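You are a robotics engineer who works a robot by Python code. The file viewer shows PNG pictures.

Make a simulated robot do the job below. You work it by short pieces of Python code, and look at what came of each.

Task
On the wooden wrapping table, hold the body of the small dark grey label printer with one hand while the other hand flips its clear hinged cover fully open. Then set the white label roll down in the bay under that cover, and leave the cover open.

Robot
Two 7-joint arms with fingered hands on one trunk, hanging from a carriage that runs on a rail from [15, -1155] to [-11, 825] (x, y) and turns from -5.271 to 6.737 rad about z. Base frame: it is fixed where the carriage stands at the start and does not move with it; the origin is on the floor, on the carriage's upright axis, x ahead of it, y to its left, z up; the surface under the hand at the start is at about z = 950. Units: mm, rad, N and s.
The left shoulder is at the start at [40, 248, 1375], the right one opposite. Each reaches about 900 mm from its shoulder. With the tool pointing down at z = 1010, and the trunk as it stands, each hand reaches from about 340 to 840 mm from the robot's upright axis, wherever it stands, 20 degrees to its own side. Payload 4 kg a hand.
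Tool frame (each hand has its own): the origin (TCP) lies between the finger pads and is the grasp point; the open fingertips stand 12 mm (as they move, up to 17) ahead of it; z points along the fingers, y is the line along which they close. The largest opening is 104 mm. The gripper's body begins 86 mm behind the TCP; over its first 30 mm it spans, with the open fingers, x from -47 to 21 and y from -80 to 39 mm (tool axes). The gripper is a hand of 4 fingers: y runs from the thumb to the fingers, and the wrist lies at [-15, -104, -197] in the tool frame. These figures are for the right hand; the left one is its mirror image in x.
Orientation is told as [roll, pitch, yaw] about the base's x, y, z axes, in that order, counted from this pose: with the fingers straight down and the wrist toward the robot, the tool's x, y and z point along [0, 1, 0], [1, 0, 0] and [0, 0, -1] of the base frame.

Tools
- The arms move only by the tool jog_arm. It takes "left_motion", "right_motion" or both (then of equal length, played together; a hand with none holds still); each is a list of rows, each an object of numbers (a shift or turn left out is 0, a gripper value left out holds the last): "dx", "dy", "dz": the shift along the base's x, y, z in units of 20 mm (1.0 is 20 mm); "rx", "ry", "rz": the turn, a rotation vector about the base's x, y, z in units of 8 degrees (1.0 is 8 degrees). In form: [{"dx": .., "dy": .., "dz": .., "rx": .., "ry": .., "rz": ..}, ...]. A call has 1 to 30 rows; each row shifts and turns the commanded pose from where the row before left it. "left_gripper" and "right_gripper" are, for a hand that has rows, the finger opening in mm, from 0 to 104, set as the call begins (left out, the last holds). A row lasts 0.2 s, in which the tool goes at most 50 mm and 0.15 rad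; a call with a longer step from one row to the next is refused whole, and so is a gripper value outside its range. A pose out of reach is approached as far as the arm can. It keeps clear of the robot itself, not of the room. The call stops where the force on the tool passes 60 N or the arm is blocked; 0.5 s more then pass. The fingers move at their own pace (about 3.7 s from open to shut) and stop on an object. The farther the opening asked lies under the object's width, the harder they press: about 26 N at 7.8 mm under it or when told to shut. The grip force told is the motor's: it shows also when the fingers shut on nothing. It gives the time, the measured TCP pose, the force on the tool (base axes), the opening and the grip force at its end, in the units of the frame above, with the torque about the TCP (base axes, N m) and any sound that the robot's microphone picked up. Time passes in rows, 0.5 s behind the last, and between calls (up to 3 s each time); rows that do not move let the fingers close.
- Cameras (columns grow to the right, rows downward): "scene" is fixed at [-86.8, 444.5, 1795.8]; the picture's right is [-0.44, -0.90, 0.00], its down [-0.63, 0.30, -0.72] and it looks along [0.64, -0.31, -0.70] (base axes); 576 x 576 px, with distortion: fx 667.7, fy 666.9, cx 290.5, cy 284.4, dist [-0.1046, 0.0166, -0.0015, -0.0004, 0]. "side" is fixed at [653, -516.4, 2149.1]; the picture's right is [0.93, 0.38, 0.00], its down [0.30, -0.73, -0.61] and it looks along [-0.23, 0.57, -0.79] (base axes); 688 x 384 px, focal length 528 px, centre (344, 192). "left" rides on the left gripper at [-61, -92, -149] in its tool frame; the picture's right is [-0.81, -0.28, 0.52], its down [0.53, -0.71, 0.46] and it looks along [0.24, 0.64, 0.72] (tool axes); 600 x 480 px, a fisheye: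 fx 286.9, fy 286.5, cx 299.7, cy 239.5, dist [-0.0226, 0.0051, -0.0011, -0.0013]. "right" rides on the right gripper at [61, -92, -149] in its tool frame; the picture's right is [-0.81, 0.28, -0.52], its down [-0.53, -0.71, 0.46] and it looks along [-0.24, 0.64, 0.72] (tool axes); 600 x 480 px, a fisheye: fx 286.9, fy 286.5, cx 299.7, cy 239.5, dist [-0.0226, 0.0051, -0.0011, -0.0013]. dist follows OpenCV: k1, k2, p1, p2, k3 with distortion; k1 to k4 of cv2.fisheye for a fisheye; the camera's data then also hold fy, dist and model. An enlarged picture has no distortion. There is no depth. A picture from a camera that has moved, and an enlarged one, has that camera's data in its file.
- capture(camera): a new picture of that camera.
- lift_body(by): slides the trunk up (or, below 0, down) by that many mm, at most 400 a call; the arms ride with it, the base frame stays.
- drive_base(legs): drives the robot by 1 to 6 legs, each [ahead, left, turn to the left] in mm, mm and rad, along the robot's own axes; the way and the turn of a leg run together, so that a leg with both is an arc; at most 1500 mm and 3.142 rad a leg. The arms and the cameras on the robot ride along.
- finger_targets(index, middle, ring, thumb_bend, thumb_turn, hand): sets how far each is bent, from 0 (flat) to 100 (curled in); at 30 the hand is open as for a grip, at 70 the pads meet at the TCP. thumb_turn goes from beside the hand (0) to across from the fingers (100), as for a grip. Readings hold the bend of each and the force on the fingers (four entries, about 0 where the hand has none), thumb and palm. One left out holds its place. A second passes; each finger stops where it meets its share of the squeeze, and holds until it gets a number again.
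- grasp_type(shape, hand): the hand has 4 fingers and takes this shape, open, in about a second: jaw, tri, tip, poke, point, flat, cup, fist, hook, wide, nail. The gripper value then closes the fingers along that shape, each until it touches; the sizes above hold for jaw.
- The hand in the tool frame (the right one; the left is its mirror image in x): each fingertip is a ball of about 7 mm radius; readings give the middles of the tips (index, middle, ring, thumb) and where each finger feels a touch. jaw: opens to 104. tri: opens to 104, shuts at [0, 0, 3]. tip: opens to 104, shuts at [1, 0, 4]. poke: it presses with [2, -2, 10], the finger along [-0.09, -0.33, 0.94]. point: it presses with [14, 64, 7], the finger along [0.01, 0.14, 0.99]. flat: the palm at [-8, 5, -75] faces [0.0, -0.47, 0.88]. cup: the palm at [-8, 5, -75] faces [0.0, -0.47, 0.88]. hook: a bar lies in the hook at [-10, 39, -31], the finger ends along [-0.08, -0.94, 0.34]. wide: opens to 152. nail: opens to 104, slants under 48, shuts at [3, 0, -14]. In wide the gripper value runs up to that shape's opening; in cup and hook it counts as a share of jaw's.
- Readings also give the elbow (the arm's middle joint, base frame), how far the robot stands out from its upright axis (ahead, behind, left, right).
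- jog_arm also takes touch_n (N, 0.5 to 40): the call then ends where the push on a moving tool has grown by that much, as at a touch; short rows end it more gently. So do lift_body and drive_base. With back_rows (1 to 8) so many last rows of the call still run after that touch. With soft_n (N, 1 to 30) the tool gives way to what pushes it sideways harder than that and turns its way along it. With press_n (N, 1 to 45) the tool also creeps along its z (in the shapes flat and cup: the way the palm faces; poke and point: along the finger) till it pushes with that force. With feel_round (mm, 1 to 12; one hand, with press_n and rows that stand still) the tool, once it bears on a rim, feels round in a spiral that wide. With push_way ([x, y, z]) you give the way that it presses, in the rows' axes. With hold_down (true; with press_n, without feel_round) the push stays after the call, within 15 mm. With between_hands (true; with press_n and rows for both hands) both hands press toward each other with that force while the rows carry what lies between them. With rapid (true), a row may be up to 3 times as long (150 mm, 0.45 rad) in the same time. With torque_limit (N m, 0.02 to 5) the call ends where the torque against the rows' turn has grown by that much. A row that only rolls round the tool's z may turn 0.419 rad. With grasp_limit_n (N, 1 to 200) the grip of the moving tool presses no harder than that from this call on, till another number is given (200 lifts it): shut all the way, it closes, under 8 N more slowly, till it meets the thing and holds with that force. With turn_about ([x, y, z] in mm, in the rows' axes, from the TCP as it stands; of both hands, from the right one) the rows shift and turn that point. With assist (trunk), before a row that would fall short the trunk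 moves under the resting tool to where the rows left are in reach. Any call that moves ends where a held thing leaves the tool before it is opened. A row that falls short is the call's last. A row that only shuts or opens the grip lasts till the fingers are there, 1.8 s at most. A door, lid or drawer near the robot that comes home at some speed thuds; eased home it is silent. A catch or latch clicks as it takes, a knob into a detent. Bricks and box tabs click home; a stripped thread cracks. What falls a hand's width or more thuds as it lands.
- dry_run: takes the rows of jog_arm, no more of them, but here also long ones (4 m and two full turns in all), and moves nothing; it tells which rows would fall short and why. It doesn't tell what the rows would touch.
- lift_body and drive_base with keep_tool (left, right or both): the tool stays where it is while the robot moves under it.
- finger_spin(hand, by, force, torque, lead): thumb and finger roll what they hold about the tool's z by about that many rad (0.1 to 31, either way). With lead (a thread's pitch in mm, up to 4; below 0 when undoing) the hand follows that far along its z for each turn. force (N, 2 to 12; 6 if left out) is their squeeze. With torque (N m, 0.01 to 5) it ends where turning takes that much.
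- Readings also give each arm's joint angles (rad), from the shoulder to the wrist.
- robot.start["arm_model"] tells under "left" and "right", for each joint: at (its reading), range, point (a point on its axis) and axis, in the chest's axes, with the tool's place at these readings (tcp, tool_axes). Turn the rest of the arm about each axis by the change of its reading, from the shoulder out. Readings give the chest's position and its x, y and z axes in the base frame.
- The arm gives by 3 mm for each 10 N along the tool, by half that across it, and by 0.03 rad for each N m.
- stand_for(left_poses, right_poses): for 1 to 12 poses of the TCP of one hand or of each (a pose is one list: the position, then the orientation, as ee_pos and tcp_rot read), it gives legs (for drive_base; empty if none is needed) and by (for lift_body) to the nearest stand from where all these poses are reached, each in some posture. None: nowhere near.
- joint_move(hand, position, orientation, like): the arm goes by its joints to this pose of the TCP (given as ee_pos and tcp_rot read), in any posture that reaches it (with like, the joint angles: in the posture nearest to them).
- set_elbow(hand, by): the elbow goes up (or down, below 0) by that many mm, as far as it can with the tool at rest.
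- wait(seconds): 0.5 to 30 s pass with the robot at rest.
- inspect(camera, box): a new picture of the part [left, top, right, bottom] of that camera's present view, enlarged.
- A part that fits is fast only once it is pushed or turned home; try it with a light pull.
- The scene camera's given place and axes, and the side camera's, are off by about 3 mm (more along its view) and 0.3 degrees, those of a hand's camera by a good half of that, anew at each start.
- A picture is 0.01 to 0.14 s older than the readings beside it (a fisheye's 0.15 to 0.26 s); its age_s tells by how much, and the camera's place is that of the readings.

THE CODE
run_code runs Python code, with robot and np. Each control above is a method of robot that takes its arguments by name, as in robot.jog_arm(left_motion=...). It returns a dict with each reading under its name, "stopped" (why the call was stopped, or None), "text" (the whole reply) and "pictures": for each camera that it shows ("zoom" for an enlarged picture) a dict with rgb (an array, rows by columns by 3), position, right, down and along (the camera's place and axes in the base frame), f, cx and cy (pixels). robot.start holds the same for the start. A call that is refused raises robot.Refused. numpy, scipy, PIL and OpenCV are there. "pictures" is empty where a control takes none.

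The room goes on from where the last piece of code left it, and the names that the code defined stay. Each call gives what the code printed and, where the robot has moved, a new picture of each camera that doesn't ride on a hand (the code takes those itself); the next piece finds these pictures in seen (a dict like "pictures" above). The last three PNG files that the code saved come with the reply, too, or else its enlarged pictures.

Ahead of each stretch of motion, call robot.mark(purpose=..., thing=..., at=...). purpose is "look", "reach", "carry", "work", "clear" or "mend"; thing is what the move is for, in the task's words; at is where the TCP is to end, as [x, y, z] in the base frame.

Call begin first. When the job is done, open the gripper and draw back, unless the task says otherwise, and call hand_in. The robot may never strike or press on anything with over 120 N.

Request:
begin()

```text
The code runs in /workdir/runs/start0.
time: 0.0
left_ee_pos: [355.2, 446.8, 1345.6]
left_tcp_rot: [0.0, 0.0, -0.001]
left_ft_force: [-0.3, 0.1, 0.7]
left_wrist_torque: [0.0, -0.04, -0.03]
left_opening: 103.7
left_gripper_force: 0.1
left_shape: jaw
left_bend: [30.0, 30.0, 30.0, 30.0, 97.0]
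left_finger forces: [0.1, 0.0, 0.1, 0.0, 0.0, 0.0]
left_fingertips: [[-5.8, 58.4, 2.9], [11.5, 59.2, 3.1], [28.7, 59.4, -0.2], [0.2, -59.5, 2.5]]
left_joint angles: [1.11, 2.112, -0.705, 2.264, 1.854, -1.143, 0.326]
left_elbow: [-85.9, 536.5, 1463.4]
right_ee_pos: [453.5, 76.1, 1339.9]
right_tcp_rot: [0.0, 0.0, 0.001]
right_ft_force: [-0.1, 0.6, -0.1]
right_wrist_torque: [0.02, -0.01, 0.03]
right_opening: 103.7
right_gripper_force: 0.1
right_shape: jaw
right_bend: [30.0, 30.0, 30.0, 30.0, 97.0]
right_finger forces: [0.1, 0.0, 0.2, 0.1, 0.0, 0.1]
right_fingertips: [[6.0, 57.7, 3.2], [-11.4, 58.9, 3.7], [-28.1, 59.3, -0.1], [-0.9, -58.9, 1.8]]
right_joint angles: [1.899, 0.216, -1.428, 1.812, -1.857, 1.71, -1.588]
right_elbow: [345.5, -285.7, 1484.0]
trunk travel left (down, up): [-497.0, 266.0]
robot x, y, heading: [0.5, 1.2, 0.001]
stands out: [529.0, 154.0, 612.0, 344.0]
chest position: [-0.1, -1.1, 1375.0]
chest axes: [[1.0, 0.0, 0.0], [0.0, 1.0, 0.0], [0.0, 0.0, 1.0]]
at 0 s; pictures: scene, side
```

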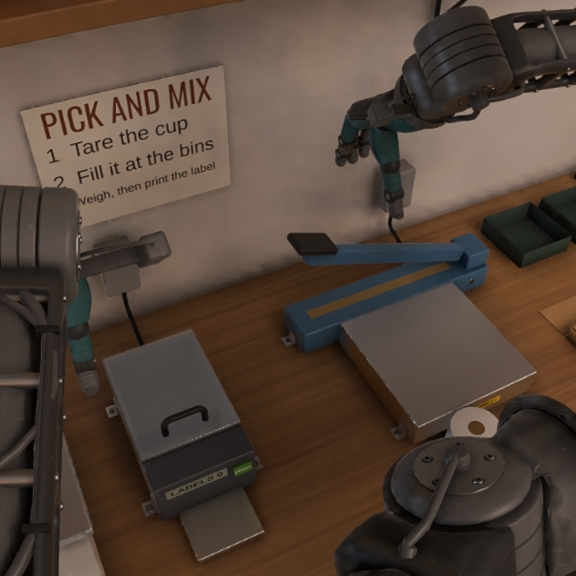

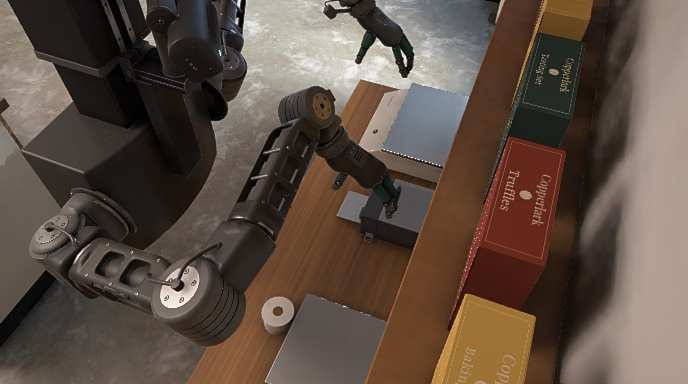

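```python
import json, PIL.Image as I
print(robot.start.keys())
print(robot.start['arm_model'])
def save(p,name):
    I.fromarray(np.asarray(p['rgb']).astype('uint8')).save(name)
P={}
for c in ['scene','side','left','right']:
    r=robot.capture(camera=c)
    P[c]=r['pictures'][c]
    print(c,{k:v for k,v in P[c].items() if k!='rgb'})
save(P['left'],'left.png');save(P['right'],'right.png')
r=robot.inspect(camera='scene',box=[80,300,310,576]); Z1=r['pictures']['zoom']; save(Z1,'z1.png')
print({k:v for k,v in Z1.items() if k!='rgb'},Z1['rgb'].shape)
```

```text
dict_keys(['stopped', 'text', 'time', 'left_ee_pos', 'left_tcp_rot', 'left_ft_force', 'left_wrist_torque', 'left_opening', 'left_gripper_force', 'left_shape', 'left_bend', 'left_finger forces', 'left_fingertips', 'left_joint angles', 'left_elbow', 'right_ee_pos', 'right_tcp_rot', 'right_ft_force', 'right_wrist_torque', 'right_opening', 'right_gripper_force', 'right_shape', 'right_bend', 'right_finger forces', 'right_fingertips', 'right_joint angles', 'right_elbow', 'trunk travel left (down, up)', 'robot x, y, heading', 'stands out', 'chest position', 'chest axes', 'pictures', 'arm_model'])
{'left': {'at': [1.10916, 2.11098, -0.70424, 2.26387, 1.85371, -1.14406, 0.32638], 'range': [[-1.15192, 2.96706], [-0.40143, 2.56563], [-2.56563, 2.56563], [0.03491, 2.51327], [-2.86234, 2.86234], [-2.00713, 2.00713], [-3.00197, 3.00197]], 'point': [[40.0, 176.5, 0.0], [40.0, 248.3, 0.0], [-4.8, 331.7, 22.3], [-83.7, 536.8, 87.7], [27.3, 530.8, 122.9], [251.5, 461.1, 167.9], [284.6, 461.1, 124.0]], 'axis': [[0.0, -1.0, 0.0], [0.4454, 0.0, 0.8954], [0.4605, -0.8576, -0.2291], [0.2968, 0.392, -0.8708], [-0.9378, 0.2917, -0.1884], [-0.2559, -0.9472, -0.193], [-0.6018, -0.0001, 0.7986]], 'slides': [False, False, False, False, False,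 False, False], 'tcp': [355.9, 446.1, -29.3], 'tool_axes': [[-0.0001, 1.0, 0.0001], [1.0, 0.0001, 0.0], [0.0, 0.0001, -1.0]]}, 'right': {'at': [1.89927, 0.21607, -1.42838, 1.81235, -1.85651, 1.71042, -1.5879], 'range': [[-1.15192, 2.96706], [-0.40143, 2.56563], [-2.56563, 2.56563], [0.03491, 2.51327], [-2.86234, 2.86234], [-2.00713, 2.00713], [-3.00197, 3.00197]], 'point': [[40.0, -176.5, 0.0], [40.0, -248.3, 0.0], [130.0, -269.1, 30.7], [344.8, -288.1, 108.5], [365.6, -176.0, 133.1], [348.7, 60.6, 162.1], [381.8, 60.7, 118.2]], 'axis': [[0.0, -1.0, 0.0], [0.3226, 0.0, -0.9465], [0.9245, -0.2144, 0.3151], [-0.3482, -0.1387, 0.9271], [-0.0706, 0.9901, 0.1216], [-0.7987, 0.0169, -0.6014], [0.6015, 0.0004, -0.7989]], 'slides': [False, False, False, False, False, False, False], 'tcp': [453.1, 75.7, -35.1], 'tool_axes': [[-0.0004, 1.0, 0.0002], [1.0, 0.0004, -0.0004], [-0.0004, 0.0002, -1.0]]}}
scene {'position': array([ -86.8,  444.5, 1795.8]), 'right': array([-0.4354, -0.9002,  0.    ]), 'down': array([-0.6291,  0.3043, -0.7153]), 'along': array([ 0.6439, -0.3115, -0.6988]), 'f': 667.7, 'cx': 290.5, 'cy': 284.4, 'fy': 666.9, 'dist': array([-0.1046,  0.0166, -0.0015, -0.0004,  0.    ]), 'model': 'radial', 'age_s': 0.083}
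side {'position': array([ 653. , -516.4, 2149.1]), 'right': array([0.9265, 0.3762, 0.    ]), 'down': array([ 0.2966, -0.7306, -0.615 ]), 'along': array([-0.2314,  0.5698, -0.7885]), 'f': 527.5, 'cx': 344.0, 'cy': 192.0, 'age_s': 0.053}
left {'position': array([ 265.2,  385.5, 1494.7]), 'right': array([-0.2743, -0.8107, -0.5173]), 'down': array([-0.7141,  0.532 , -0.4551]), 'along': array([ 0.6441,  0.2446, -0.7248]), 'f': 286.9, 'cx': 299.7, 'cy': 239.5, 'fy': 286.5, 'dist': array([-0.0226,  0.0051, -0.0011, -0.0013]), 'model': 'fisheye', 'age_s': 0.187}
right {'position': array([ 361. ,  137.8, 1489.5]), 'right': array([ 0.2768, -0.8101,  0.5168]), 'down': array([-0.7139, -0.5334, -0.4537]), 'along': array([ 0.6433, -0.2434, -0.7259]), 'f': 286.9, 'cx': 299.7, 'cy': 239.5, 'fy': 286.5, 'dist': array([-0.0226,  0.0051, -0.0011, -0.0013]), 'model': 'fisheye', 'age_s': 0.225}
{'position': array([ -86.8,  444.5, 1795.8]), 'right': array([-0.4354, -0.9002,  0.    ]), 'down': array([-0.6291,  0.3043, -0.7153]), 'along': array([ 0.6439, -0.3115, -0.6988]), 'f': 1343.4, 'cx': 486.5, 'cy': -31.6, 'age_s': 0.083} (576, 576, 3)
at 0 s; pictures: left.png, right.png, z1.png
```

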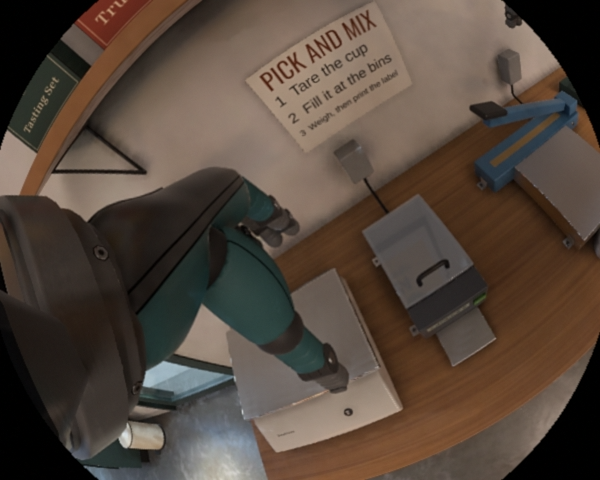

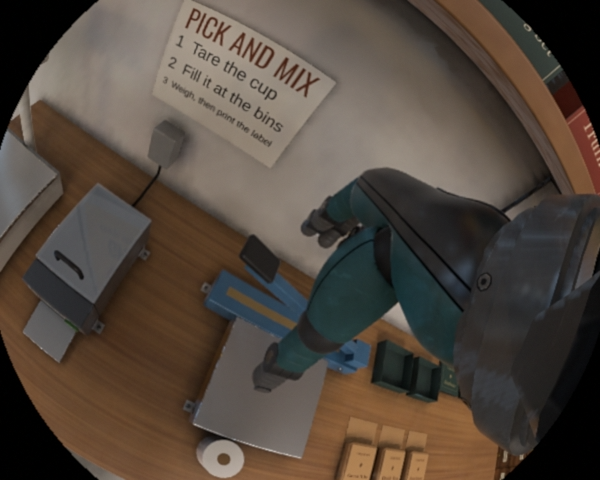

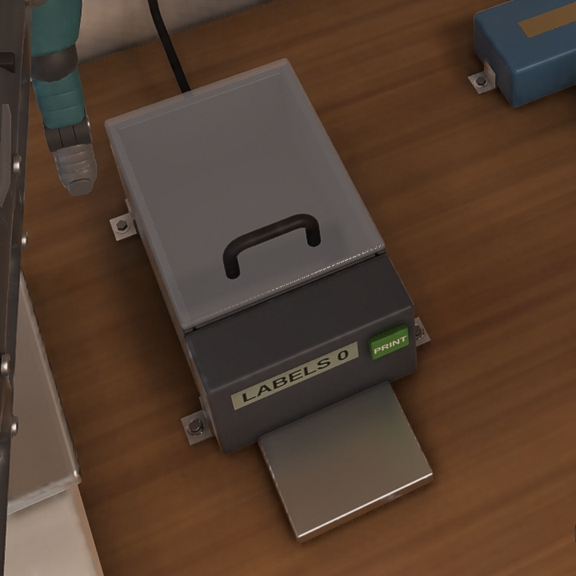

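```python
r=robot.inspect(camera='left',box=[345,180,525,375]); ZL=r['pictures']['zoom']; save(ZL,'zl.png')
r=robot.inspect(camera='right',box=[5,170,185,375]); ZR=r['pictures']['zoom']; save(ZR,'zr.png')
r=robot.inspect(camera='side',box=[320,160,450,270]); ZS=r['pictures']['zoom']; save(ZS,'zs.png')
for Z in (ZL,ZR,ZS): print({k:v for k,v in Z.items() if k!='rgb'},Z['rgb'].shape)
```

```text
{'position': array([ 265.2,  385.5, 1494.7]), 'right': array([-0.2743, -0.8107, -0.5173]), 'down': array([-0.7141,  0.532 , -0.4551]), 'along': array([ 0.6441,  0.2446, -0.7248]), 'f': 603.0, 'cx': -96.9, 'cy': 173.2, 'age_s': 0.187} (600, 600, 3)
{'position': array([ 361. ,  137.8, 1489.5]), 'right': array([ 0.2768, -0.8101,  0.5168]), 'down': array([-0.7139, -0.5334, -0.4537]), 'along': array([ 0.6433, -0.2434, -0.7259]), 'f': 233.0, 'cx': 499.3, 'cy': 100.3, 'age_s': 0.225} (600, 600, 3)
{'position': array([ 653. , -516.4, 2149.1]), 'right': array([0.9265, 0.3762, 0.    ]), 'down': array([ 0.2966, -0.7306, -0.615 ]), 'along': array([-0.2314,  0.5698, -0.7885]), 'f': 1841.5, 'cx': 200.9, 'cy': 111.7, 'age_s': 0.053} (384, 688, 3)
at 0 s; pictures: zl.png, zr.png, zs.png
```

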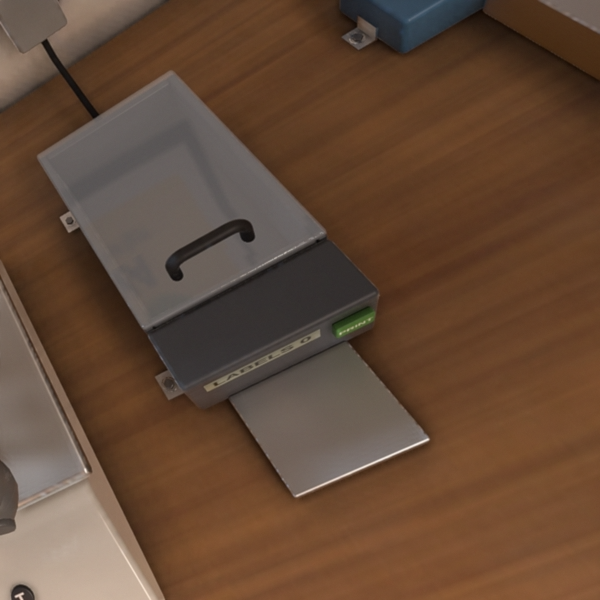

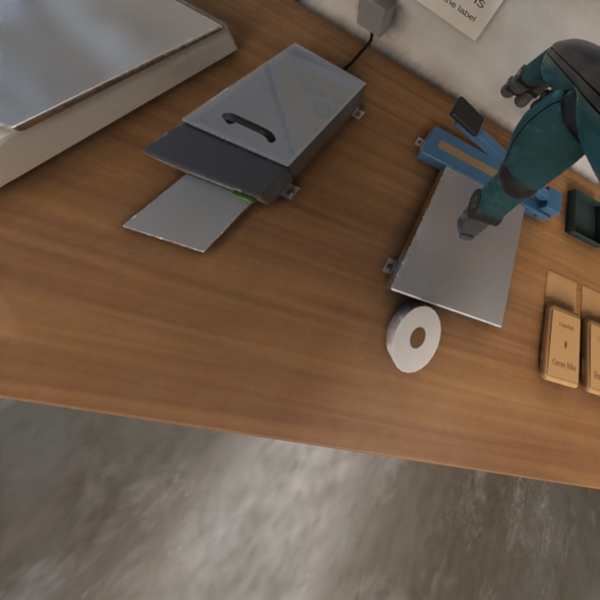

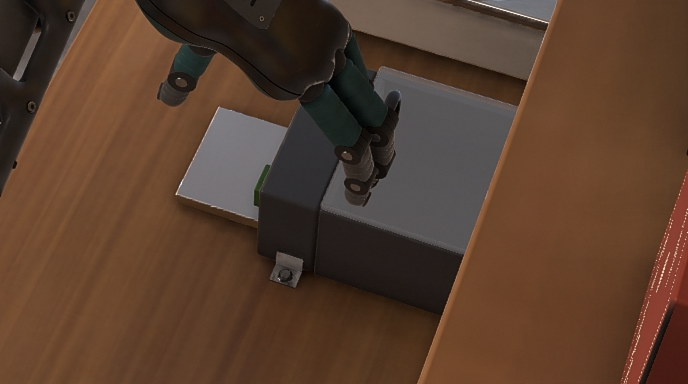

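```python
import cv2
from scipy.spatial.transform import Rotation as Rot
def ray(p,u,v):
    if 'dist' in p:
        K=np.array([[p['f'],0,p['cx']],[0,p.get('fy',p['f']),p['cy']],[0,0,1]])
        pt=np.array([[[u,v]]],float)
        if p['model']=='fisheye': x,y=cv2.fisheye.undistortPoints(pt,K,np.array(p['dist'],float))[0,0]
        else: x,y=cv2.undistortPoints(pt,K,np.array(p['dist'],float))[0,0]
    else: x,y=(u-p['cx'])/p['f'],(v-p['cy'])/p['f']
    d=np.array(p['along'])+x*np.array(p['right'])+y*np.array(p['down'])
    return np.array(p['position'],float),d/np.linalg.norm(d)
def tri(*obs):
    A=np.zeros((3,3));b=np.zeros(3);rs=[]
    for p,u,v in obs:
        o,d=ray(p,u,v);M=np.eye(3)-np.outer(d,d);A+=M;b+=M@o;rs.append((o,M))
    X=np.linalg.solve(A,b)
    return X.round(1),[round(float(np.linalg.norm(M@(X-o))),1) for o,M in rs]
def onz(p,u,v,z):
    o,d=ray(p,u,v);return (o+d*(z-o[2])/d[2]).round(1)
def proj(p,X):
    X=np.atleast_2d(np.array(X,float))-np.array(p['position'])
    C=np.stack([X@np.array(p['right']),X@np.array(p['down']),X@np.array(p['along'])],1)
    if 'dist' in p:
        K=np.array([[p['f'],0,p['cx']],[0,p.get('fy',p['f']),p['cy']],[0,0,1]])
        if p['model']=='fisheye': return cv2.fisheye.projectPoints(C[None],np.zeros(3),np.zeros(3),K,np.array(p['dist'],float))[0][0]
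        return cv2.projectPoints(C,np.zeros(3),np.zeros(3),K,np.array(p['dist'],float))[0][:,0]
    return np.stack([p['cx']+p['f']*C[:,0]/C[:,2],p['cy']+p['f']*C[:,1]/C[:,2]],1)
print('cover BL',tri((Z1,105,122),(ZL,38,157),(ZR,295,43)))
print('cover BR',tri((Z1,287,58),(ZL,172,71),(ZR,367,83)))
print('cover FL',tri((Z1,184,329),(ZL,146,331),(ZR,182,120),(ZS,381,67)))
print('cover FR',tri((Z1,385,245),(ZL,327,233),(ZR,287,166),(ZS,321,207)))
print('body FL top',tri((Z1,208,392),(ZL,183,391),(ZR,145,152)))
print('body FR top',tri((Z1,414,304),(ZL,379,293),(ZR,258,195)))
print('tray FL',tri((Z1,297,538),(ZL,295,496),(ZR,124,226),(ZS,219,107)))
print('tray FR',tri((Z1,433,474),(ZL,429,438),(ZR,204,251),(ZS,176,194)))
print('handle foot L',tri((Z1,233,273),(ZL,176,276)))
print('handle foot R',tri((Z1,314,241),(ZL,248,237)))
print('handle mid',tri((Z1,271,230),(ZL,208,240),(ZR,248,124)))
print('bolt FL',tri((Z1,196,427),(ZL,169,384)))
print('bolt BL',tri((Z1,122,225),(ZL,69,221)))
print('bolt FR',tri((Z1,420,331),(ZR,292,191),(ZS,286,275)))
print('roll',tri((P['scene'],476,428),(P['side'],277,312),(P['right'],224,459)))
r=robot.inspect(camera='scene',box=[150,385,230,455]); Z2=r['pictures']['zoom']; save(Z2,'z2.png')
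r=robot.inspect(camera='side',box=[240,280,330,350]); Z3=r['pictures']['zoom']; save(Z3,'z3.png')
r=robot.inspect(camera='right',box=[180,420,260,480]); Z4=r['pictures']['zoom']; save(Z4,'z4.png')
```

```text
cover BL (array([633.1, 419.2, 987.4]), [3.5, 3.7, 1.0])
cover BR (array([637.2, 269.3, 985.4]), [4.1, 3.8, 0.6])
cover FL (array([431.4, 416.5, 990.5]), [3.5, 3.5, 1.5, 1.7])
cover FR (array([433.3, 268.3, 991.9]), [4.3, 3.6, 1.5, 0.4])
body FL top (array([383.4, 415.2, 979.7]), [4.6, 2.1, 2.9])
body FR top (array([383.6, 269.1, 987.9]), [3.3, 3.4, 0.5])
tray FL (array([301.6, 390.3, 907.1]), [5.0, 3.9, 2.7, 1.2])
tray FR (array([302.9, 291.8, 908.2]), [4.9, 4.0, 1.9, 0.9])
handle foot L (array([461.2, 373.1, 986.1]), [3.2, 3.2])
handle foot R (array([459. , 312.7, 991.1]), [3.8, 3.8])
handle mid (array([ 458. ,  340.8, 1023. ]), [4.3, 3.8, 1.6])
bolt FL (array([415. , 428.7, 889.5]), [3.5, 3.5])
bolt BL (array([615.8, 431.7, 879.1]), [3.1, 3.1])
bolt FR (array([412.5, 257.3, 898. ]), [1.2, 2.3, 1.4])
roll (array([291.2, -55.6, 949.2]), [6.3, 2.3, 4.6])
at 0 s; pictures: z2.png, z3.png, z4.png
```

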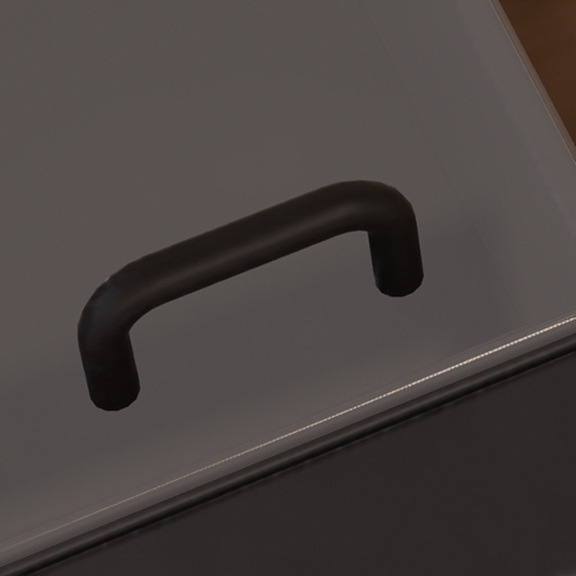

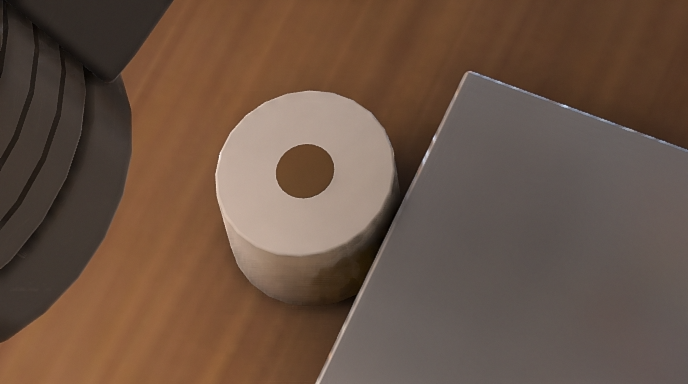

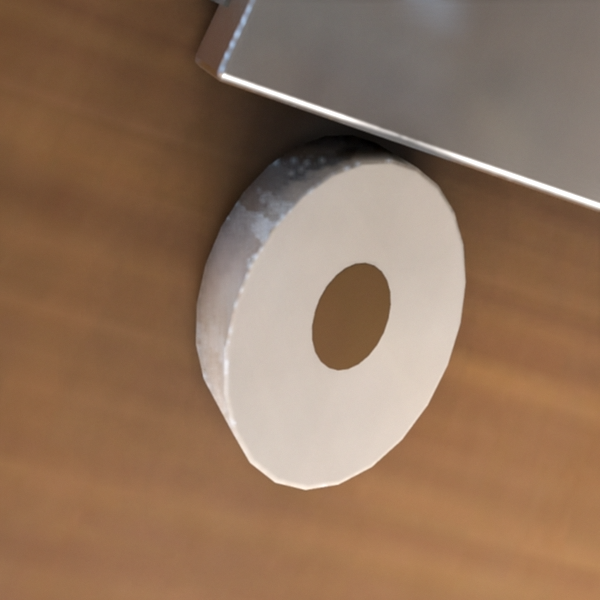

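```python
r=robot.inspect(camera='scene',box=[380,330,550,470]); Z5=r['pictures']['zoom']; save(Z5,'z5.png')
r=robot.inspect(camera='side',box=[330,60,490,260]); Z6=r['pictures']['zoom']; save(Z6,'z6.png')
r=robot.inspect(camera='left',box=[320,125,440,260]); Z7=r['pictures']['zoom']; save(Z7,'z7.png')
print('roll',tri((Z3,305,171),(Z4,351,316)))
for z in (945,950,955):
    print(z,[onz(Z3,*q,z) for q in [(216,180),(395,165),(310,91),(300,256)]])
    print(z,[onz(Z4,*q,z) for q in [(226,380),(465,265),(370,157),(305,489)]])
```

```text
roll (array([291.6, -57. , 957.3]), [0.9, 0.9])
945 [array([253.8, -71. , 945. ]), array([325. , -34.3, 945. ]), array([273.3, -15.9, 945. ]), array([304.8, -89.1, 945. ])]
945 [array([266.9, -28.7, 945. ]), array([309.9, -96.5, 945. ]), array([328.4, -47.4, 945. ]), array([249.2, -67.4, 945. ])]
950 [array([255.5, -72.8, 950. ]), array([326.3, -36.3, 950. ]), array([274.8, -17.9, 950. ]), array([306.3, -90.9, 950. ])]
950 [array([267.8, -27.2, 950. ]), array([310.3, -94.3, 950. ]), array([328.7, -45.7, 950. ]), array([250.3, -65.6, 950. ])]
955 [array([257.1, -74.7, 955. ]), array([327.7, -38.3, 955. ]), array([276.4, -20. , 955. ]), array([307.7, -92.7, 955. ])]
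955 [array([268.6, -25.6, 955. ]), array([310.8, -92.2, 955. ]), array([329., -44., 955.]), array([251.3, -63.7, 955. ])]
at 0 s; pictures: z5.png, z6.png, z7.png
```

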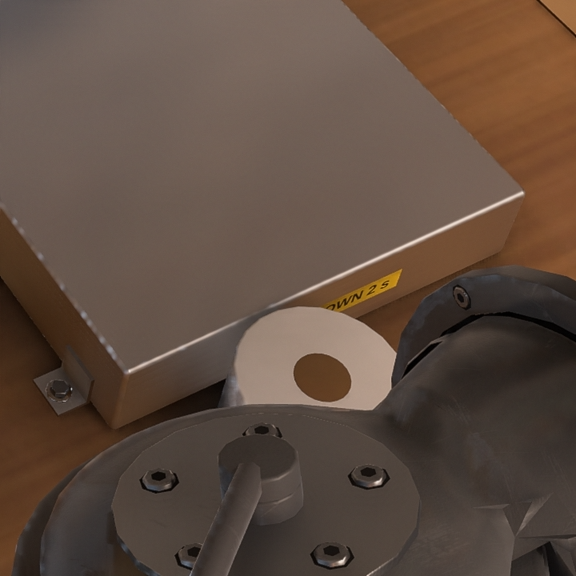

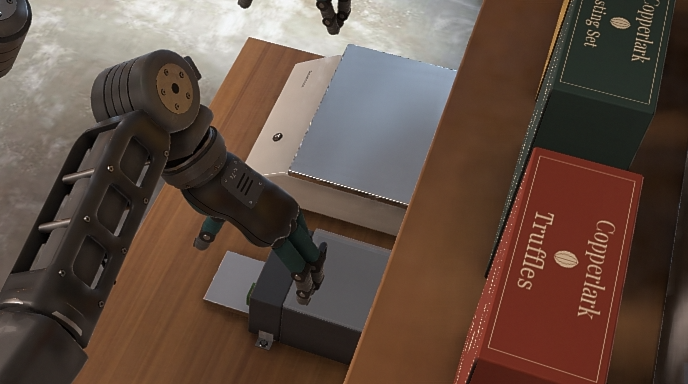

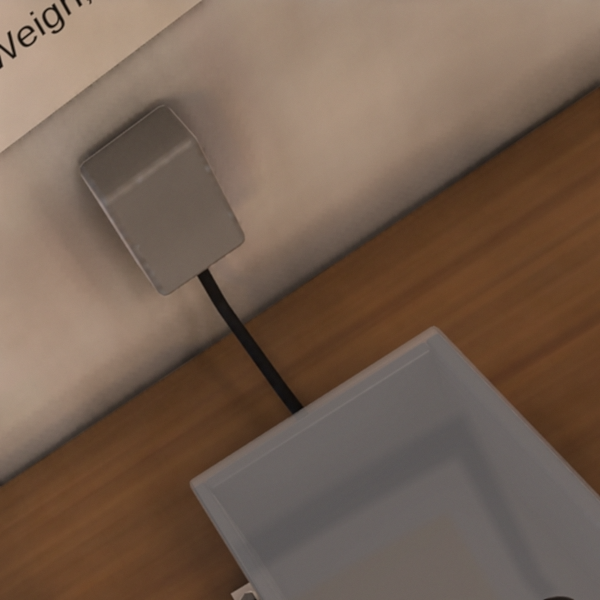

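```python
from scipy.optimize import least_squares
S,D,L,R_=P['scene'],P['side'],P['left'],P['right']
for p in (S,Z1,Z2,Z5): p['id']=0
for p in (D,ZS,Z3,Z6): p['id']=1
for p in (L,ZL,Z7): p['id']=2
for p in (R_,ZR,Z4): p['id']=3
OBS={
'cBL':[(Z1,105,122),(ZL,38,157),(ZR,295,43),(Z7,191,483)],
'cBR':[(Z1,287,58),(ZL,172,71),(ZR,367,83),(Z7,435,327)],
'cFL':[(Z1,184,329),(ZL,146,331),(ZR,182,120),(ZS,381,67)],
'cFR':[(Z1,385,245),(ZL,327,233),(ZR,287,166),(ZS,321,207)],
'tFL':[(Z1,297,538),(ZL,295,496),(ZR,124,226),(ZS,219,107)],
'tFR':[(Z1,433,474),(ZL,429,438),(ZR,204,251),(ZS,176,194)],
'boltFL':[(Z1,196,427),(ZL,169,384)],
'boltBL':[(Z1,122,225),(ZL,69,221)],
'boltFR':[(Z1,420,331),(ZR,292,191),(ZS,286,275)],
'boltSeal':[(Z1,481,81),(ZL,356,38),(ZR,419,142)],
'roll':[(Z3,305,171),(Z4,351,316),(Z5,322,377)],
'boxFL':[(Z3,468,72),(Z4,221,76),(Z5,127,373)],
'boxFR':[(Z5,523,194),(ZR,501,326)],
'scaleFR':[(ZL,89,473),(Z1,80,479),(Z6,289,172),(ZR,15,128)],
}
def adj(p,x):
    i=p['id'];q=dict(p);Rm=Rot.from_rotvec(x[6*i+3:6*i+6]).as_matrix()
    q['position']=np.array(p['position'])+x[6*i:6*i+3]
    for k in('right','down','along'):q[k]=Rm@np.array(p[k])
    return q
names=list(OBS)
def res(x):
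    out=[]
    for j,n in enumerate(names):
        X=x[24+3*j:27+3*j]
        for p,u,v in OBS[n]:
            out+=list((proj(adj(p,x),X)[0]-[u,v])/1.5)
    for i in range(4):
        s=1 if i<2 else .6
        out+=list(x[6*i:6*i+3]/(3*s))+list(x[6*i+3:6*i+6]/(0.0052*s*(1 if i<2 else 1.5)))
    return np.array(out)
x0=np.concatenate([np.zeros(24)]+[tri(*OBS[n])[0] for n in names])
sol=least_squares(res,x0);XC=sol.x
print(sol.cost,XC[:24].reshape(4,6).round(4))
for j,n in enumerate(names):print(n,XC[24+3*j:27+3*j].round(1))
def T(*obs): return tri(*[(adj(p,XC),u,v) for p,u,v in obs])
def O(p,u,v,z): return onz(adj(p,XC),u,v,z)
print('handle',T((Z1,271,230),(ZL,208,240),(ZR,248,124)), T((Z1,233,273),(ZL,176,276)),T((Z1,314,241),(ZL,248,237)))
print('body front',T((Z1,208,392),(ZL,183,391),(ZR,145,152)),T((Z1,414,304),(ZL,379,293),(ZR,258,195)))
print('sign',T((S,223,66),(L,375,2),(R_,336,82)),T((S,230,184),(L,412,86),(R_,271,167)),T((S,21,110),(L,246,78)))
print('plug',T((S,106,294),(Z7,163,294),(R_,149,157)),T((S,140,285),(Z7,244,243),(R_,167,169)))
```

```text
7.540851800664241 [[-7.3370e-01 -1.0590e+00  2.6996e+00 -5.9000e-03 -1.0000e-03 -2.8000e-03]
 [-2.8680e-01  3.2790e-01 -9.4630e-01 -1.1000e-03 -7.0000e-04  1.4000e-03]
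 [-8.0600e-02  6.4100e-02  6.6560e-01  5.0000e-04  1.0000e-04 -1.7000e-03]
 [ 4.4790e-01  1.9910e-01 -1.2968e+00  3.0000e-04 -1.8000e-03  1.3000e-03]]
cBL [628.5 414.8 996.4]
cBR [631.9 267.  994.5]
cFL [431.2 412.8 993.7]
cFR [433.4 265.1 994.3]
tFL [302.3 387.2 909.4]
tFR [303.4 288.8 910. ]
boltFL [411.  424.5 902.5]
boltBL [597.8 426.6 908.5]
boltFR [412.3 251.9 903.6]
boltSeal [613.5 102.8 904.4]
roll [292.2 -57.6 954.3]
boxFL [336.9  17.  946.5]
boxFR [ 341.1 -221.6  941.5]
scaleFR [356.7 501.2 997.9]
handle (array([ 456.6,  337.8, 1028.7]), [0.5, 0.3, 0.5]) (array([455.7, 370. , 998.8]), [0.4, 0.4]) (array([456.4, 309.7, 998.2]), [0.0, 0.0])
body front (array([382.9, 411.7, 985.1]), [1.9, 1.5, 1.9]) (array([383.2, 266.6, 992.7]), [1.6, 0.9, 2.2])
sign (array([ 789.4,  127.1, 1348.4]), [2.2, 1.5, 1.0]) (array([ 794.7,  126.1, 1130. ]), [2.1, 2.6, 1.6]) (array([ 789.3,  419. , 1351.4]), [0.8, 0.8])
plug (array([ 754.5,  371.4, 1004.9]), [4.4, 1.3, 3.3]) (array([ 748.3,  315.5, 1009.3]), [2.3, 1.5, 1.0])
at 0 s; pictures: none, as the robot has not moved
```

```python
r=robot.inspect(camera='scene',box=[310,0,530,230]); Z8=r['pictures']['zoom']; Z8['id']=0; save(Z8,'z8.png')
r=robot.inspect(camera='scene',box=[0,0,260,130]); Z9=r['pictures']['zoom']; Z9['id']=0; save(Z9,'z9.png')
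r=robot.inspect(camera='side',box=[310,0,440,90]); Z10=r['pictures']['zoom']; Z10['id']=1; save(Z10,'z10.png')
def onx(p,u,v,x):
    o,d=ray(adj(p,XC),u,v);return (o+d*(x-o[0])/d[0]).round(1)
for x in (520,540,560,580,600):
    print(x,'side top edge',onx(ZS,557,0,x),onx(ZS,418,383,x),'| scene lower',onx(S,0,46,x),onx(S,240,0,x),'| left',onx(L,85,122,x),onx(L,75,103,x))
print('bracket',onx(L,145,172,790),onx(R_,552,180,790))
```

```text
520 side top edge [520.  771.6 736.5] [520.  337.3 662.9] | scene lower [ 520.   429.4 1552.6] [ 520.   200.9 1552.2] | left [ 520.   534.4 1508.1] [ 520.   525.6 1528.6]
540 side top edge [540.  577.5 949.2] [540.  208.7 886.7] | scene lower [ 540.   428.9 1544.5] [ 540.   192.9 1544.1] | left [ 540.   546.1 1509.1] [ 540.   536.6 1531.2]
560 side top edge [ 560.   383.5 1162. ] [ 560.    80.1 1110.5] | scene lower [ 560.   428.5 1536.4] [ 560.   184.9 1536. ] | left [ 560.   557.7 1510.1] [ 560.   547.6 1533.8]
580 side top edge [ 580.   189.4 1374.7] [ 580.   -48.5 1334.4] | scene lower [ 580.   428.  1528.3] [ 580.   176.9 1527.9] | left [ 580.   569.4 1511.1] [ 580.   558.5 1536.4]
600 side top edge [ 600.    -4.6 1587.4] [ 600.  -177.1 1558.2] | scene lower [ 600.   427.5 1520.2] [ 600.   168.9 1519.8] | left [ 600.   581.1 1512.1] [ 600.   569.5 1539. ]
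bracket [ 790.   698.3 1348.1] [ 790.  -255.8 1513.6]
at 0 s; pictures: z8.png, z9.png, z10.png
```

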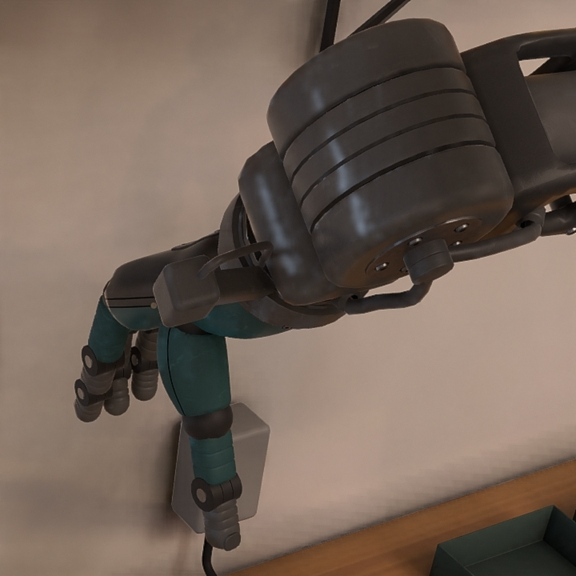

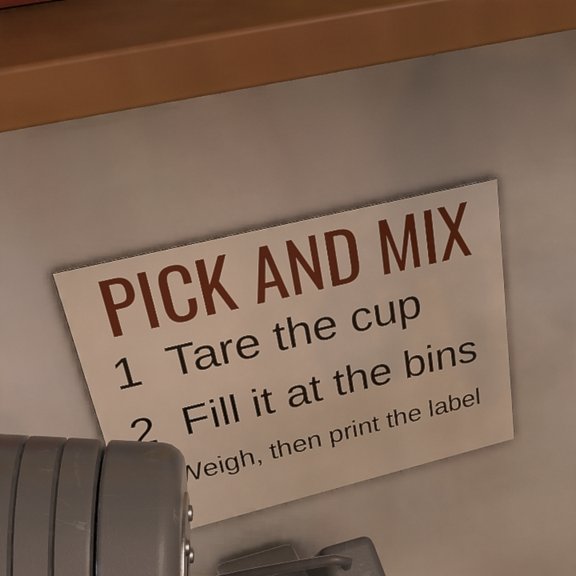

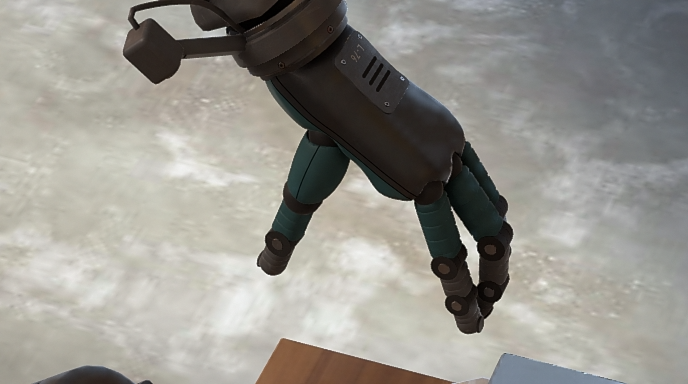

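```python
R0=np.array([[0,1,0],[1,0,0],[0,0,-1.]]).T
def RM(rpy): return Rot.from_euler('xyz',rpy).as_matrix()@R0
def RPY(M): return Rot.from_matrix(M@R0.T).as_euler('xyz')
d2r=np.deg2rad
AM=robot.start['arm_model']
def fk(h,q):
    m=AM[h];Rm=np.eye(3);t=np.zeros(3);pts=[]
    for i in range(7):
        a=np.array(m['axis'][i]);p=np.array(m['point'][i]);pts.append(Rm@p+t)
        Ri=Rot.from_rotvec(a/np.linalg.norm(a)*(q[i]-m['at'][i])).as_matrix()
        t=t+Rm@(p-Ri@p);Rm=Rm@Ri
    return Rm@np.array(m['tcp'])+t,Rm@np.array(m['tool_axes']).T,np.array(pts)
def ik(h,p,M,stand,q0):
    c=np.array(stand[:3]);Rz=Rot.from_euler('z',stand[3]).as_matrix()
    pl=Rz.T@(np.array(p)-c);Ml=Rz.T@M;rg=np.array(AM[h]['range']);mid=rg.mean(1);hw=(rg[:,1]-rg[:,0])/2
    def f(q):
        a,b,_=fk(h,q);return np.concatenate([a-pl,200*Rot.from_matrix(b@Ml.T).as_rotvec(),2*((q-mid)/hw)**3,.5*(q-q0)])
    s=least_squares(f,np.clip(q0,rg[:,0]+1e-3,rg[:,1]-1e-3),bounds=(rg[:,0],rg[:,1]))
    return s.x,np.linalg.norm(s.fun[:6]),(fk(h,s.x)[2]@Rz.T+c)
YW=0.0131
Rw=Rot.from_euler('z',YW).as_matrix()
HINGE=np.array([630,341.5,993.]);BAR=np.array([456.3,339.2,1028.])
def bar(a): return HINGE+Rw@Rot.from_euler('y',d2r(a)).as_matrix()@Rw.T@(BAR-HINGE)
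LP=[list(bar(a)+[0,-7,0])+[0,d2r(p),YW] for a,p in[(0,-15),(45,5),(90,18),(110,25)]]
RP=[[392,272,990,0,d2r(-38),d2r(97)],[290,-58,930,0,0,d2r(92)],[530,340,950,0,0,d2r(45)],[530,340,1070,0,0,d2r(45)]]
print(np.round(LP,2))
print(robot.stand_for(left_poses=[[float(x) for x in p] for p in LP],right_poses=[[float(x) for x in p] for p in RP])['text'])
for st in [(0,0,1375,0),(-2,150,1375,0),(-3,240,1375,-0.2),(-3,240,1300,-0.2)]:
    print(st)
    for h,PP in(('left',LP),('right',RP)):
        q=np.array(AM[h]['at'])
        for p in PP:
            q,e,pts=ik(h,p[:3],RM(p[3:]),st,q);print(' ',h,q.round(2),round(e,1),'elbow',pts[3].round(),'wrist',pts[5].round())
print('table edge',O(D,360,81,900),O(D,190,383,900),O(ZR,300,440,900))
```

```text
[[ 4.56300e+02  3.32200e+02  1.02800e+03  0.00000e+00 -2.60000e-01
   1.00000e-02]
 [ 5.31920e+02  3.33190e+02  1.14058e+03  0.00000e+00  9.00000e-02
   1.00000e-02]
 [ 6.65000e+02  3.34930e+02  1.16672e+03  0.00000e+00  3.10000e-01
   1.00000e-02]
 [ 7.22300e+02  3.35680e+02  1.14427e+03  0.00000e+00  4.40000e-01
   1.00000e-02]]
legs: [[-3.6, 285.6, 0.0], [0.0, 0.0, -0.262]]
by: -100.0
(0, 0, 1375, 0)
  left [ 0.42  1.5  -1.01  2.29  0.09 -0.79  1.48] 0.0 elbow [  75.  570. 1337.] wrist [ 304.  345. 1191.]
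  left [ 1.    1.25 -1.    2.    1.05 -1.24  0.75] 0.0 elbow [ 156.  548. 1320.] wrist [ 445.  347. 1346.]
  left [ 1.44  0.77 -1.31  1.19  1.29 -1.38  0.41] 0.0 elbow [ 291.  454. 1349.] wrist [ 626.  349. 1387.]
  left [ 1.51  0.29 -1.22  0.27  1.24 -1.39 -0.01] 0.4 elbow [ 360.  312. 1366.] wrist [ 710.  350. 1367.]
  right [ 1.3  -0.03 -2.1   1.25 -2.49 -0.42 -2.47] 0.0 elbow [ 348. -211. 1275.] wrist [ 432.   72. 1081.]
  right [ 1.65  0.6  -2.47  2.15 -2.42  0.21 -2.71] 0.0 elbow [ 320. -415. 1373.] wrist [ 309. -162. 1127.]
  right [ 1.05 -0.4  -1.57  0.72 -2.42  0.66 -2.54] 37.4 elbow [ 289.  -93. 1232.] wrist [ 445.  210. 1142.]
  right [ 1.3  -0.4  -1.57  0.83 -2.18  0.85 -2.53] 20.8 elbow [ 317.  -93. 1300.] wrist [ 456.  229. 1261.]
(-2, 150, 1375, 0)
  left [ 0.45  1.   -1.03  2.32  0.01 -1.27  1.29] 0.0 elbow [ 138.  656. 1203.] wrist [ 304.  345. 1191.]
  left [ 1.24  0.92 -1.28  2.02  0.91 -1.42  1.09] 0.0 elbow [ 249.  639. 1312.] wrist [ 445.  347. 1346.]
  left [ 1.51  0.55 -1.43  1.21  1.28 -1.39  0.68] 0.0 elbow [ 331.  541. 1361.] wrist [ 626.  349. 1387.]
  left [ 1.51  0.14 -1.34  0.41  1.28 -1.4   0.28] 0.1 elbow [ 363.  413. 1362.] wrist [ 711.  351. 1367.]
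  right [ 1.38  0.36 -2.17  1.58 -2.56 -0.5  -2.54] 0.0 elbow [ 342. -190. 1300.] wrist [ 432.   72. 1081.]
  right [ 1.63  1.09 -2.57  2.26 -2.54  0.29 -3.  ] 47.0 elbow [ 204. -379. 1359.] wrist [ 266. -128. 1119.]
  right [ 1.3  -0.06 -1.88  1.15 -2.2   0.67 -2.34] 0.0 elbow [ 345.  -49. 1278.] wrist [ 467.  255. 1147.]
  right [ 1.52  0.01 -1.8   1.35 -2.03  0.82 -2.35] 0.0 elbow [ 362.  -71. 1350.] wrist [ 467.  255. 1267.]
(-3, 240, 1375, -0.2)
  left [ 0.33  0.88 -0.97  2.37 -0.14 -1.52  1.36] 0.0 elbow [ 219.  687. 1166.] wrist [ 304.  345. 1191.]
  left [ 1.27  0.97 -1.33  2.13  0.88 -1.53  1.34] 0.0 elbow [ 333.  681. 1321.] wrist [ 445.  347. 1346.]
  left [ 1.53  0.7  -1.48  1.41  1.27 -1.43  0.93] 0.0 elbow [ 384.  605. 1368.] wrist [ 626.  349. 1387.]
  left [ 1.52  0.46 -1.48  0.88  1.36 -1.43  0.64] 0.0 elbow [ 407.  529. 1361.] wrist [ 711.  351. 1367.]
  right [ 1.47  0.27 -2.29  1.49 -2.64 -0.72 -2.44] 0.0 elbow [ 283. -138. 1323.] wrist [ 432.   72. 1081.]
  right [ 1.59  1.08 -2.57  2.04 -2.86 -0.06 -2.89] 86.0 elbow [  97. -317. 1352.] wrist [ 234. -141. 1079.]
  right [ 1.32 -0.07 -1.91  1.19 -2.07  0.6  -2.56] 0.0 elbow [ 300.  -24. 1284.] wrist [ 467.  256. 1147.]
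  right [ 1.53  0.01 -1.81  1.39 -1.92  0.75 -2.55] 0.0 elbow [ 310.  -49. 1353.] wrist [ 467.  256. 1267.]
(-3, 240, 1300, -0.2)
  left [ 0.79  0.99 -1.22  2.49  0.15 -1.67  1.5 ] 0.0 elbow [ 284.  697. 1166.] wrist [ 304.  345. 1191.]
  left [ 1.61  0.98 -1.48  2.12  1.11 -1.54  1.34] 0.0 elbow [ 338.  681. 1311.] wrist [ 445.  347. 1346.]
  left [ 1.73  0.69 -1.58  1.37  1.41 -1.48  0.9 ] 0.0 elbow [ 383.  601. 1342.] wrist [ 626.  349. 1387.]
  left [ 1.67  0.45 -1.55  0.85  1.47 -1.51  0.62] 0.0 elbow [ 406.  525. 1330.] wrist [ 711.  351. 1367.]
  right [ 1.65  0.33 -2.28  1.66 -2.61 -0.68 -2.37] 0.0 elbow [ 279. -155. 1304.] wrist [ 432.   72. 1081.]
  right [ 1.87  1.01 -2.57  2.36 -2.41  0.49 -3.  ] 106.8 elbow [ 116. -309. 1331.] wrist [ 239.  -58. 1116.]
  right [ 1.46 -0.02 -1.87  1.33 -1.98  0.68 -2.54] 0.0 elbow [ 309.  -41. 1256.] wrist [ 467.  256. 1147.]
  right [ 1.64  0.03 -1.74  1.44 -1.8   0.84 -2.59] 0.0 elbow [ 309.  -56. 1318.] wrist [ 467.  256. 1267.]
table edge [149.1 871.6 900. ] [ 166.5 -277.   900. ] [158.8  32.5 900. ]
at 0 s; pictures: scene, side
```

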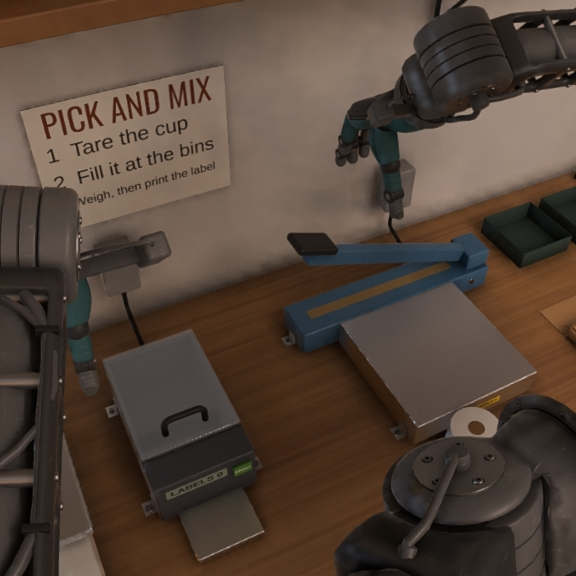

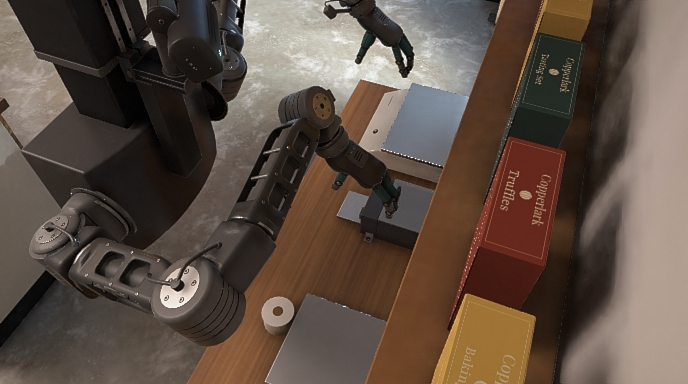

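```python
from scipy.spatial.transform import Slerp
from scipy.interpolate import CubicSpline
ST=dict(robot.start)
def upd(r):
    ST.update({k:v for k,v in r.items() if k!='pictures'});return r
def pose(h): return np.array(ST[h+'_ee_pos'],float),RM(ST[h+'_tcp_rot'])
def torows(ps,Ms):
    rows=[]
    for i in range(1,len(ps)):
        d=(np.array(ps[i])-ps[i-1])/20;w=Rot.from_matrix(Ms[i]@Ms[i-1].T).as_rotvec()/d2r(8)
        rows.append(dict(zip(['dx','dy','dz','rx','ry','rz'],[float(x) for x in [*d,*w]])))
    return rows
def ease(n,k=.25):
    t=(np.arange(n)+.5)/n;v=np.minimum(1,np.minimum(t,1-t)/k);return np.r_[0,np.cumsum(v)/v.sum()].clip(0,1)
def bez(ctrl,t):
    c=[np.array(x,float) for x in ctrl]
    while len(c)>1:c=[a*(1-t)+b*t for a,b in zip(c,c[1:])]
    return c[0]
def path(h,ctrl,M1,n,r0=0,r1=1,start=None):
    p0,M0=start or pose(h);ctrl=[p0]+list(ctrl)
    tt=np.linspace(0,1,200);C=np.array([bez(ctrl,t) for t in tt]);s=np.r_[0,np.cumsum(np.linalg.norm(np.diff(C,axis=0),axis=1))]+1e-9*tt;s/=s[-1]
    e=ease(n);ps=[bez(ctrl,np.interp(x,s,tt)) for x in e]
    sl=Slerp([0,1],Rot.from_matrix([M0,M1]));Ms=sl(np.clip((e-r0)/(r1-r0),0,1)).as_matrix()
    return torows(ps,Ms)
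def mx(rows): return round(max(20*np.linalg.norm([r['dx'],r['dy'],r['dz']]) for r in rows),1),round(max(d2r(8)*np.linalg.norm([r['rx'],r['ry'],r['rz']]) for r in rows),3)
def show(r,hs=('left','right')):
    print('stopped',r['stopped'],'t',r['time'],'chest',r.get('chest position'))
    for h in hs:
        for k in r:
            if k.startswith(h+'_'):print(' ',k,r[k])
MH=RM([0,d2r(-38),d2r(97)]);ML0=RM([0,d2r(-15),YW])
rr=path('right',[[410,190,1180],[394,247,1022]],MH,22,0,.92)
lr=path('left',[[400,340,1220],BAR+[0,-7,0]-55*ML0[:,2]],ML0,22)
print(mx(rr),mx(lr))
print(robot.dry_run(left_motion=lr,right_motion=rr)['text'])
```

```text
(np.float64(22.2), np.float64(0.117)) (np.float64(18.5), np.float64(0.016))
left hand would fall short: row 11, 13 (row 11: joint 4 at its end (1 is at the shoulder); short by 9.0 mm and 0.017 rad; another posture of the arm reaches the last pose; with assist the robot looks for a place from which the rows are in reach)
left fingertips at the last pose, as now bent (base frame): [[500.0, 326.0, 1093.0], [501.0, 343.0, 1093.0], [500.0, 360.0, 1097.0], [386.0, 331.0, 1064.0]]
right fingertips at the last pose, as now bent (base frame): [[382.0, 293.0, 1055.0], [399.0, 297.0, 1055.0], [416.0, 296.0, 1058.0], [399.0, 202.0, 984.0]]
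at 0 s; pictures: scene, side
```

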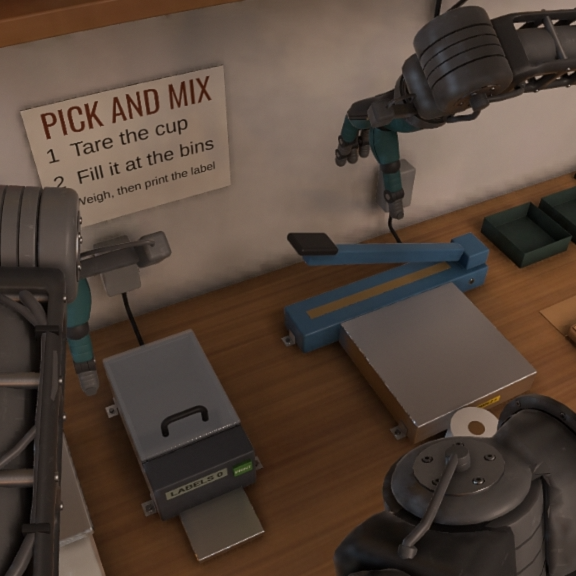

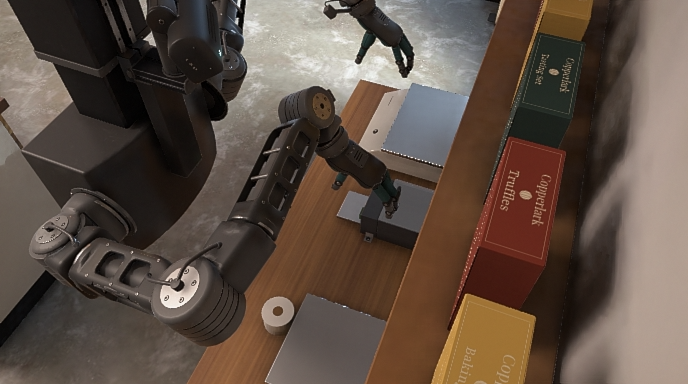

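```python
ML0=RM([0,d2r(-6),YW])
lr=path('left',[[450,370,1260],BAR+[0,-7,0]-55*ML0[:,2]],ML0,22)
print(mx(lr))
print(robot.dry_run(left_motion=lr,right_motion=rr)['text'])
# whole left arc, coarse
ps=[pose('left')[0],BAR+[0,-7,0]-55*ML0[:,2]];Ms=[pose('left')[1],ML0]
for a,p in[(0,-6),(20,2),(45,10),(70,15),(90,18),(100,20),(110,22)]:
    ps.append(bar(a)+[0,-7,-4]);Ms.append(RM([0,d2r(p),YW]))
print(robot.dry_run(left_motion=torows(ps,Ms))['text'])
```

```text
(np.float64(18.8), np.float64(0.006))
every row is in reach
left fingertips at the last pose, as now bent (base frame): [[509.0, 326.0, 1086.0], [510.0, 343.0, 1085.0], [511.0, 360.0, 1089.0], [393.0, 330.0, 1075.0]]
right fingertips at the last pose, as now bent (base frame): [[382.0, 293.0, 1055.0], [399.0, 297.0, 1055.0], [416.0, 296.0, 1058.0], [399.0, 202.0, 984.0]]
every row is in reach
left fingertips at the last pose, as now bent (base frame): [[776.0, 330.0, 1116.0], [776.0, 347.0, 1114.0], [778.0, 364.0, 1118.0], [668.0, 334.0, 1161.0]]
at 0 s; pictures: scene, side
```

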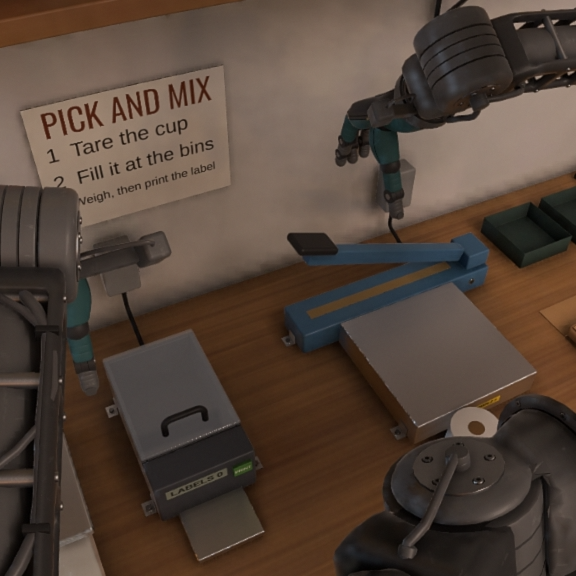

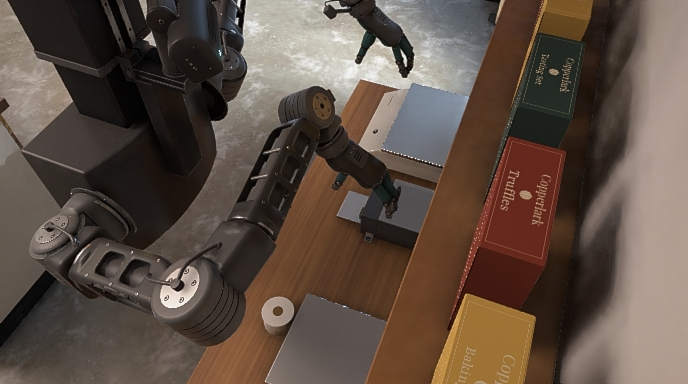

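```python
robot.mark(purpose='reach',thing='label printer body and its cover',at=[394,247,1022])
r=upd(robot.jog_arm(left_motion=lr,right_motion=rr,left_gripper=34,right_gripper=28));show(r)
L1=robot.capture(camera='left')['pictures']['left'];R1=robot.capture(camera='right')['pictures']['right']
save(L1,'left.png');save(R1,'right.png')
ZS1=robot.inspect(camera='side',box=[320,160,450,270])['pictures']['zoom'];ZS1['id']=1;save(ZS1,'zs.png')
```

```text
stopped None t 4.8 chest [0.0, -1.1, 1374.9]
  left_ee_pos [452.0, 331.4, 1082.7]
  left_tcp_rot [0.0, -0.103, 0.012]
  left_ft_force [-0.1, -0.7, 0.7]
  left_wrist_torque [0.05, 0.0, 0.01]
  left_opening 34.1
  left_gripper_force 0.0
  left_shape jaw
  left_bend [57.0, 57.0, 57.0, 57.0, 100.0]
  left_finger forces [0.0, 0.0, 0.1, 0.1, 0.0, 0.0]
  left_fingertips [[-6.6, 24.4, 4.3], [11.1, 24.2, 3.4], [27.4, 24.8, 0.1], [-0.2, -25.3, 3.3]]
  left_joint angles [0.6, 1.546, -0.951, 2.34, 0.614, -0.909, 1.148]
  left_elbow [75.3, 574.9, 1359.6]
  right_ee_pos [393.9, 245.4, 1022.1]
  right_tcp_rot [-0.001, -0.658, 1.693]
  right_ft_force [0.5, -0.5, 0.2]
  right_wrist_torque [0.02, -0.03, 0.02]
  right_opening 27.6
  right_gripper_force 0.0
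  right_shape jaw
  right_bend [59.0, 59.0, 59.0, 59.0, 100.0]
  right_finger forces [0.1, 0.0, 0.0, 0.0, 0.1, 0.1]
  right_fingertips [[6.0, 20.9, 4.1], [-10.6, 20.5, 3.7], [-26.6, 21.1, 0.0], [-0.6, -22.2, 2.8]]
  right_joint angles [1.367, 0.08, -2.059, 1.403, -2.559, -0.365, -2.403]
  right_elbow [356.9, -248.2, 1294.6]
at 5 s; pictures: scene, side, left.png, right.png, zs.png
```

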